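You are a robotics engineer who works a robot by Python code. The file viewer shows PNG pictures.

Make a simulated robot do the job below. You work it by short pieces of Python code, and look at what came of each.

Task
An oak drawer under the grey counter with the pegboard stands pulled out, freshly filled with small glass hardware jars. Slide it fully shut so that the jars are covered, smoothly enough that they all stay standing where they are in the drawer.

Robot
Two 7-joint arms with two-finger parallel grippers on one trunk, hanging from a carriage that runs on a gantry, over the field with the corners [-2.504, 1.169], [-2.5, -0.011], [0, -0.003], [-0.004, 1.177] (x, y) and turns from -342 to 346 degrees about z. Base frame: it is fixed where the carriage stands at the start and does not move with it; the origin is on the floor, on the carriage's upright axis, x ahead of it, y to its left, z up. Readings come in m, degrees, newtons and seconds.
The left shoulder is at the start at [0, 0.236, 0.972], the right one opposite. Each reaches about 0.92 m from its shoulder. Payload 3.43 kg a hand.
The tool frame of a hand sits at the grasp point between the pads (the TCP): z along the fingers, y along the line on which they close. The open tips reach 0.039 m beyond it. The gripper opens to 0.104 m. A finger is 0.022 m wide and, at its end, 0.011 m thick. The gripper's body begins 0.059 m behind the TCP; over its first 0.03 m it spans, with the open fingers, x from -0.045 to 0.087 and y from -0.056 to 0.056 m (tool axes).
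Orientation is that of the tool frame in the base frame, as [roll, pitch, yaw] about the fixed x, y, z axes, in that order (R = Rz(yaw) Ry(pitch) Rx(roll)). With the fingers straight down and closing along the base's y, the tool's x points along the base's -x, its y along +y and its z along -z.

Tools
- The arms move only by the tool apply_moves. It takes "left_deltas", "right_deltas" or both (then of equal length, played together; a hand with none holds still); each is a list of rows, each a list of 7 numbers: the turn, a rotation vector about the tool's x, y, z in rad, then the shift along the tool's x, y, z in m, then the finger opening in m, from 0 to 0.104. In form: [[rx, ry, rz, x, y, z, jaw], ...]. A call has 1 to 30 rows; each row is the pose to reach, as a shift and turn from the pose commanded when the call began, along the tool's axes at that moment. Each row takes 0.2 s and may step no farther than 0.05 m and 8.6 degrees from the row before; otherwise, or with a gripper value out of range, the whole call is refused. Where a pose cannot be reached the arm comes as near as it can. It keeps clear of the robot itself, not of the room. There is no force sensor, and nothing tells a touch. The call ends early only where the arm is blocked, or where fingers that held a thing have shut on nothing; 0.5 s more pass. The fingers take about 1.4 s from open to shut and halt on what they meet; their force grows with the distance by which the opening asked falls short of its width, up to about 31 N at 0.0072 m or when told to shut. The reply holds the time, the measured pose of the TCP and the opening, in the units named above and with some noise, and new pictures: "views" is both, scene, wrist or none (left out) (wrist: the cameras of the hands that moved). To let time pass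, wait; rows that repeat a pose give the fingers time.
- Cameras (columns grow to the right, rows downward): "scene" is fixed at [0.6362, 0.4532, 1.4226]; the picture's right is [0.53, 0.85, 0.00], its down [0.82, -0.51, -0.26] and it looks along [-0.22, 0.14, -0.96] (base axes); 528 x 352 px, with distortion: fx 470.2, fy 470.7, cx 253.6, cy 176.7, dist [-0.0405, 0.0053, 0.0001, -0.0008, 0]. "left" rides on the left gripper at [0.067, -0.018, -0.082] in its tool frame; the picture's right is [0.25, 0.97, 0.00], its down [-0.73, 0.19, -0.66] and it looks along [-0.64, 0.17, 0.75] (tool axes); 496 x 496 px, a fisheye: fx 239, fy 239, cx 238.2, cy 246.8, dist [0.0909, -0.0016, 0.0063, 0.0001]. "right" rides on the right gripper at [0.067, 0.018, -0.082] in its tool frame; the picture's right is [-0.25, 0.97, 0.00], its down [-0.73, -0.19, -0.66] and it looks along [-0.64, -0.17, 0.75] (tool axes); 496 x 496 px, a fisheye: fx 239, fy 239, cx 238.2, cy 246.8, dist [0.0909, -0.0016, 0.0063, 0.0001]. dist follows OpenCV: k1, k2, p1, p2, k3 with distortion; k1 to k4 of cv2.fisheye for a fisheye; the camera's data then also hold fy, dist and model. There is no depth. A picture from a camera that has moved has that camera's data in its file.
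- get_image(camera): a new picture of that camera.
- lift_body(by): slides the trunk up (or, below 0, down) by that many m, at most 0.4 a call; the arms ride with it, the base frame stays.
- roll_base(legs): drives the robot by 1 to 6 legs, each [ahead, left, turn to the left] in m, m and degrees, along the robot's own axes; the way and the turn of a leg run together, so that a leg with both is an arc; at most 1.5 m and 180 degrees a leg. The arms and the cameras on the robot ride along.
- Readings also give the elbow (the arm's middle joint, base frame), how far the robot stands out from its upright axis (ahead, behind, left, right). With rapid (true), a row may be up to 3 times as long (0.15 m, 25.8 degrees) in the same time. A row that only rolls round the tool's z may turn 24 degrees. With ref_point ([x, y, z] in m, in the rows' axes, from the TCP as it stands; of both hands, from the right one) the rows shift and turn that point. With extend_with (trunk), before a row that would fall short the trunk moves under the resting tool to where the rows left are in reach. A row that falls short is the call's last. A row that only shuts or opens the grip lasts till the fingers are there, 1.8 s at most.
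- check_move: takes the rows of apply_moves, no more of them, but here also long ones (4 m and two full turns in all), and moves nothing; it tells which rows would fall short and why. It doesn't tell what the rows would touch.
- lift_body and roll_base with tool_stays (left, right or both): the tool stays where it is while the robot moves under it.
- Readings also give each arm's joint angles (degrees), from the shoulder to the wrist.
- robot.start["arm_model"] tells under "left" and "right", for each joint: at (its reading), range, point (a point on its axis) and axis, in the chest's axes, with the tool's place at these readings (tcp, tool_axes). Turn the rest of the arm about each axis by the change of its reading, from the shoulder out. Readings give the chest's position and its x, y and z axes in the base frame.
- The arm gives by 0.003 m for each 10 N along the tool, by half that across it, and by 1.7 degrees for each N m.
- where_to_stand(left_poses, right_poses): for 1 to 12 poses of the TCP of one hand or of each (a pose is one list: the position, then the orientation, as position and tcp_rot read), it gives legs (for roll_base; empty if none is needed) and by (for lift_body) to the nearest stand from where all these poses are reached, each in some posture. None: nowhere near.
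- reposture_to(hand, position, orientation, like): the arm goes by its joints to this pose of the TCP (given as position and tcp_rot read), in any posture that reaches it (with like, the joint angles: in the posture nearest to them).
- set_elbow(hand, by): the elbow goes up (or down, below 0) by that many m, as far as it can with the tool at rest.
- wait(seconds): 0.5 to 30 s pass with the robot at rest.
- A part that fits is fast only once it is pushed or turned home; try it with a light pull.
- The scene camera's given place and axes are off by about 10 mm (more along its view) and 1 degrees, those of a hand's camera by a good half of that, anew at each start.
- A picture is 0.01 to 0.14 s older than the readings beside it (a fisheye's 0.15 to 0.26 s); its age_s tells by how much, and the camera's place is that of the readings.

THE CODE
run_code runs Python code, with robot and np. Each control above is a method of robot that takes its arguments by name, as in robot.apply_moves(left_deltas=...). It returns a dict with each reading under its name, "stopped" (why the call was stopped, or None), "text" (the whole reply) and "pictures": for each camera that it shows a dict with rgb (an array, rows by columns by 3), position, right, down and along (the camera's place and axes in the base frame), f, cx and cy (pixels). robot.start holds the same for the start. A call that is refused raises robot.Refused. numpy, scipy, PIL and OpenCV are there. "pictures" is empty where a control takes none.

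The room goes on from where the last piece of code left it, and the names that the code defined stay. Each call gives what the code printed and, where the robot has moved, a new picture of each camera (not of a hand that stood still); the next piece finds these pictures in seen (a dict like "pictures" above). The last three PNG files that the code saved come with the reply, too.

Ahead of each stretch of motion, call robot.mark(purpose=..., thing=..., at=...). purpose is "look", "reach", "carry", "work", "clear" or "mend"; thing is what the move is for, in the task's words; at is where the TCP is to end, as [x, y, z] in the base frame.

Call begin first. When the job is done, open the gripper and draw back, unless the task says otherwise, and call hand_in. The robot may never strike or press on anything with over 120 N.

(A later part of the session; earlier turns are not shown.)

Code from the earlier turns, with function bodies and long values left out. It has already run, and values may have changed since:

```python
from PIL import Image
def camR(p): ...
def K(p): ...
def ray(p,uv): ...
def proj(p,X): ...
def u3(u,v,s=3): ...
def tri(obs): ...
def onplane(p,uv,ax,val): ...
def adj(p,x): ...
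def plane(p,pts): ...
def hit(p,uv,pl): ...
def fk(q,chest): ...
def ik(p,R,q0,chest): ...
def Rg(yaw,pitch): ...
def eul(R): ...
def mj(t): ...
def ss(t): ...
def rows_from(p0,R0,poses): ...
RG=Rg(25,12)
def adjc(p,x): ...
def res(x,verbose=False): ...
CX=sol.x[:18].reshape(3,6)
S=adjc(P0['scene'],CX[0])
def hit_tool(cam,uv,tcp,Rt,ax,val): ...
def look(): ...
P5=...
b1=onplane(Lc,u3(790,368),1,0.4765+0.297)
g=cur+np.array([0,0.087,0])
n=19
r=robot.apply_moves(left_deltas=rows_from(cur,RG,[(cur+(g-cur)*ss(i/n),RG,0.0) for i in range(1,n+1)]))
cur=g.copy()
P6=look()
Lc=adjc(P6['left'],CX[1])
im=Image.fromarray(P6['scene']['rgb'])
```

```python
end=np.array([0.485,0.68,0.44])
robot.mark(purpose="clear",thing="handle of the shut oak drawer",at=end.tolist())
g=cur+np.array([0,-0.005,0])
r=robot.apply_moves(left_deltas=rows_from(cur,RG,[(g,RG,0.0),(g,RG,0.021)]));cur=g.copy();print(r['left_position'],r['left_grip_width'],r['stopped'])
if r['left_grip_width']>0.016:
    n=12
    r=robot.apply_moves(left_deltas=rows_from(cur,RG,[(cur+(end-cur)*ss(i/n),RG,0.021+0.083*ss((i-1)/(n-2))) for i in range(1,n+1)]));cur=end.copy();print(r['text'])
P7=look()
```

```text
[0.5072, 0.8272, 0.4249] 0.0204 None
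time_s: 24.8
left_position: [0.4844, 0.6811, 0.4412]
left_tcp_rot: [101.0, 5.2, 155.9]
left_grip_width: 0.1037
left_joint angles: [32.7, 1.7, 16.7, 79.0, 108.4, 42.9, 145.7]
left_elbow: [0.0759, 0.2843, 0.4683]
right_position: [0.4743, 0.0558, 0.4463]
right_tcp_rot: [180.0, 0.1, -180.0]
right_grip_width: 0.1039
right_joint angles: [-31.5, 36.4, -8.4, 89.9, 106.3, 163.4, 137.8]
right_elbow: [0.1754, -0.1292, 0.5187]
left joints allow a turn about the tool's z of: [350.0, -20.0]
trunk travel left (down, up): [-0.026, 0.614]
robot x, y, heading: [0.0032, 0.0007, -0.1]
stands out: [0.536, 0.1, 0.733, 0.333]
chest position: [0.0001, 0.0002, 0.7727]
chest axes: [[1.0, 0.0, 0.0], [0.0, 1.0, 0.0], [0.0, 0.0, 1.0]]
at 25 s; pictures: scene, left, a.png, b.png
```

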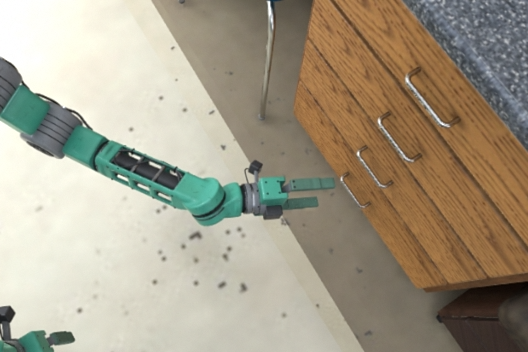

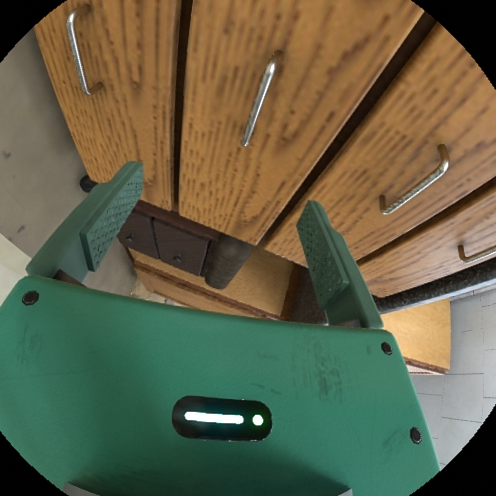

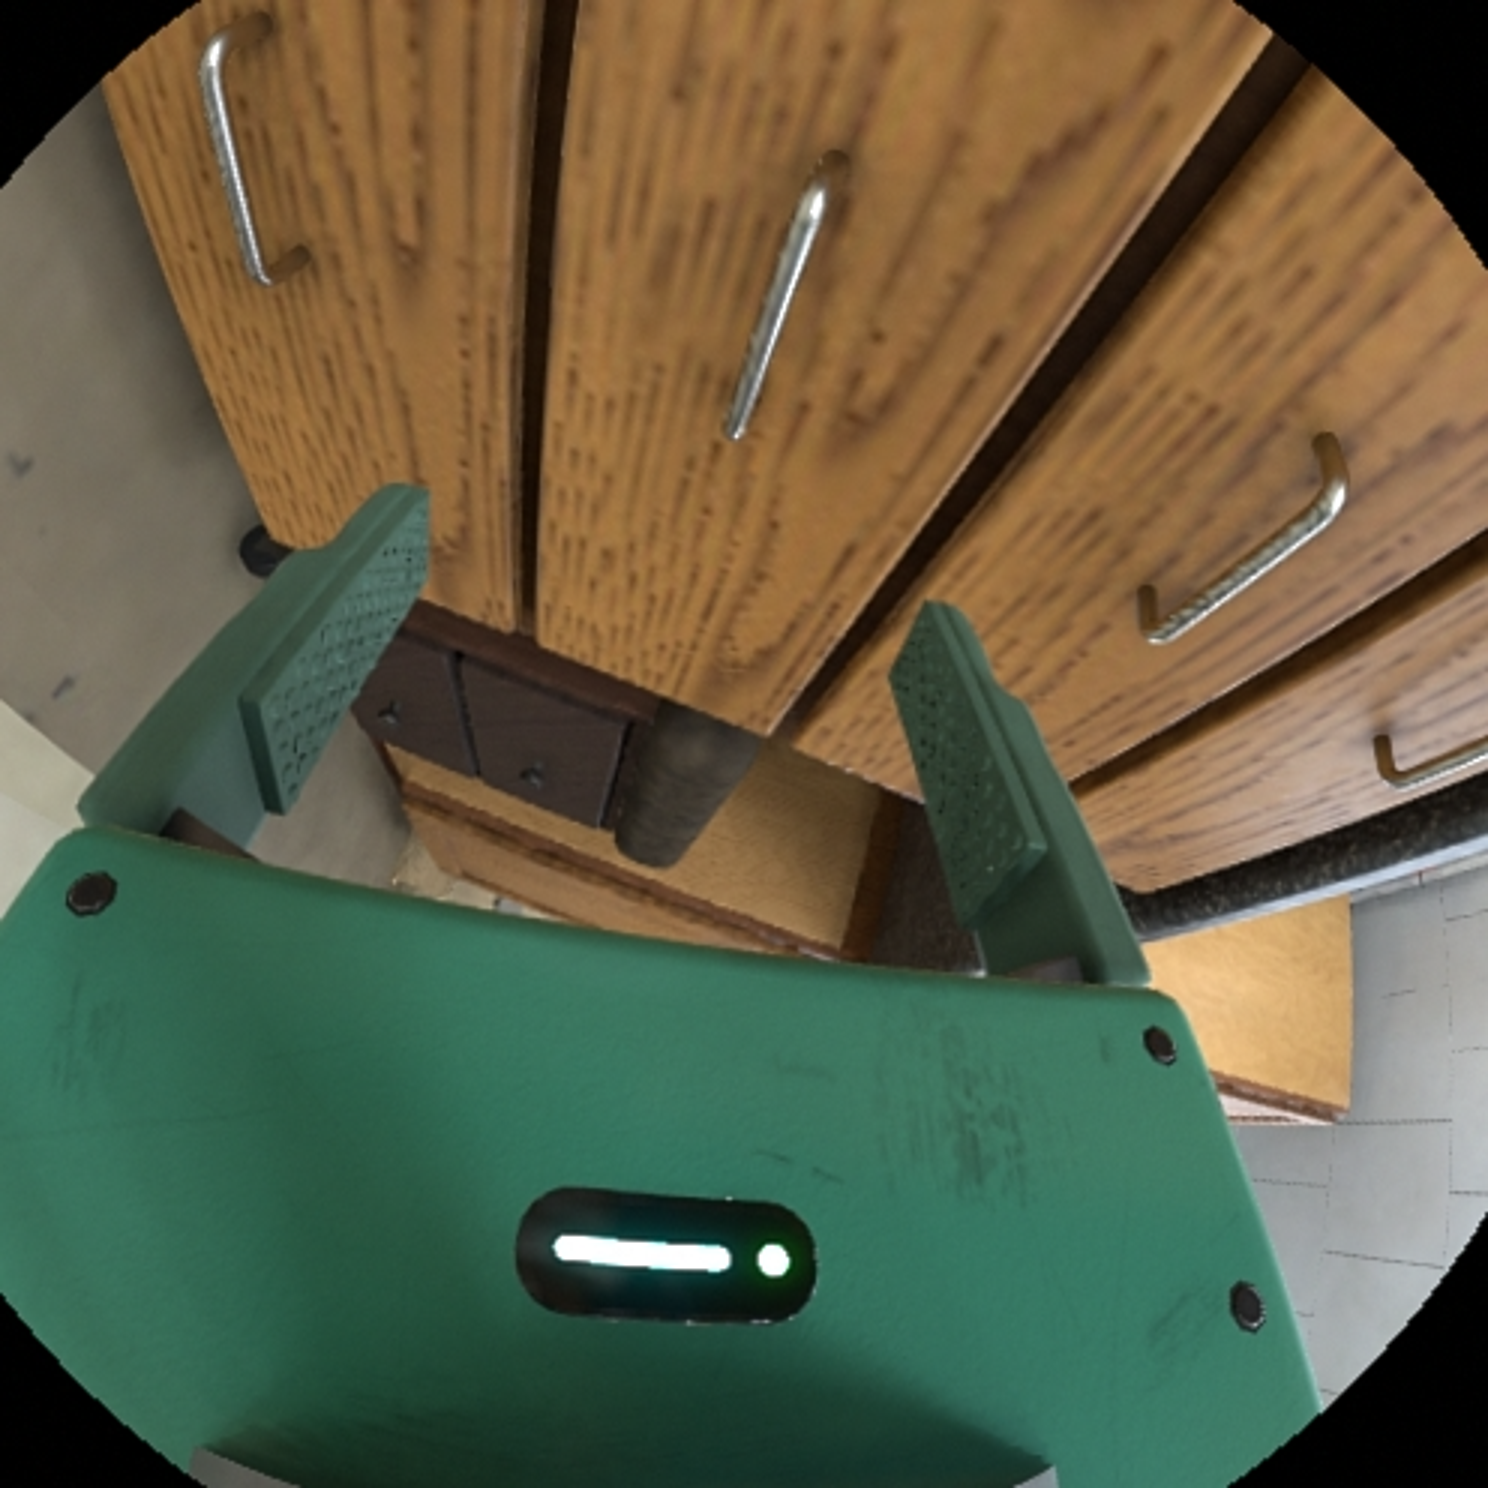

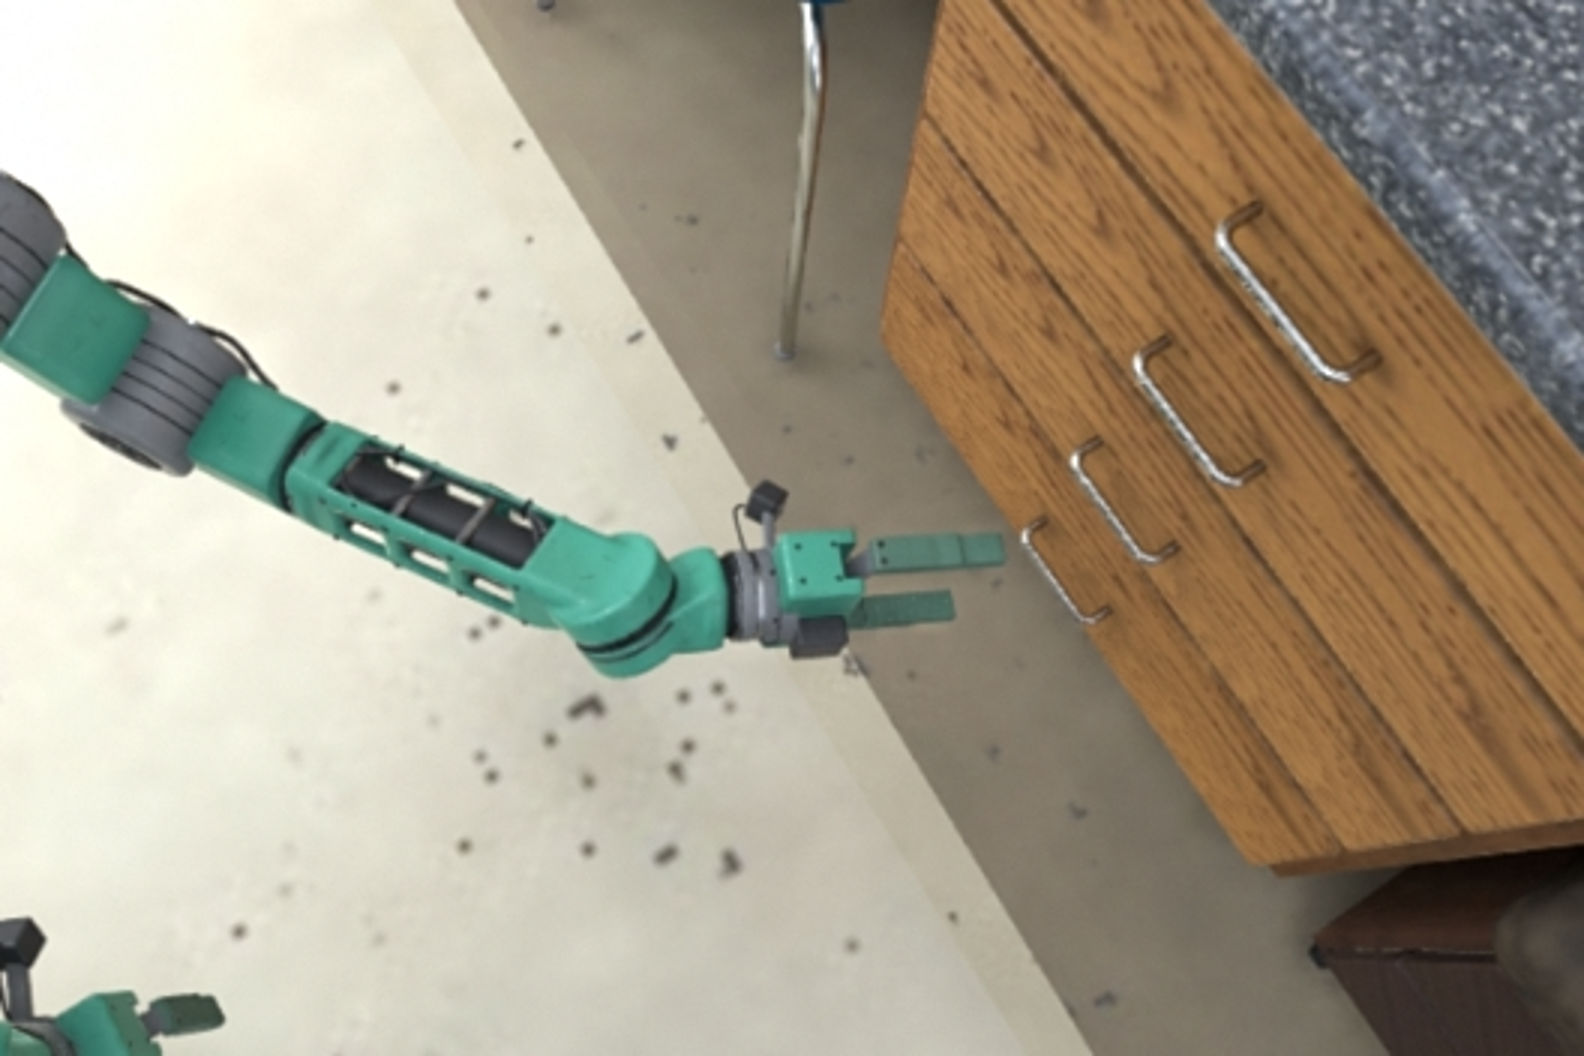

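Request:
hand_in()

```text
Handed in.
```

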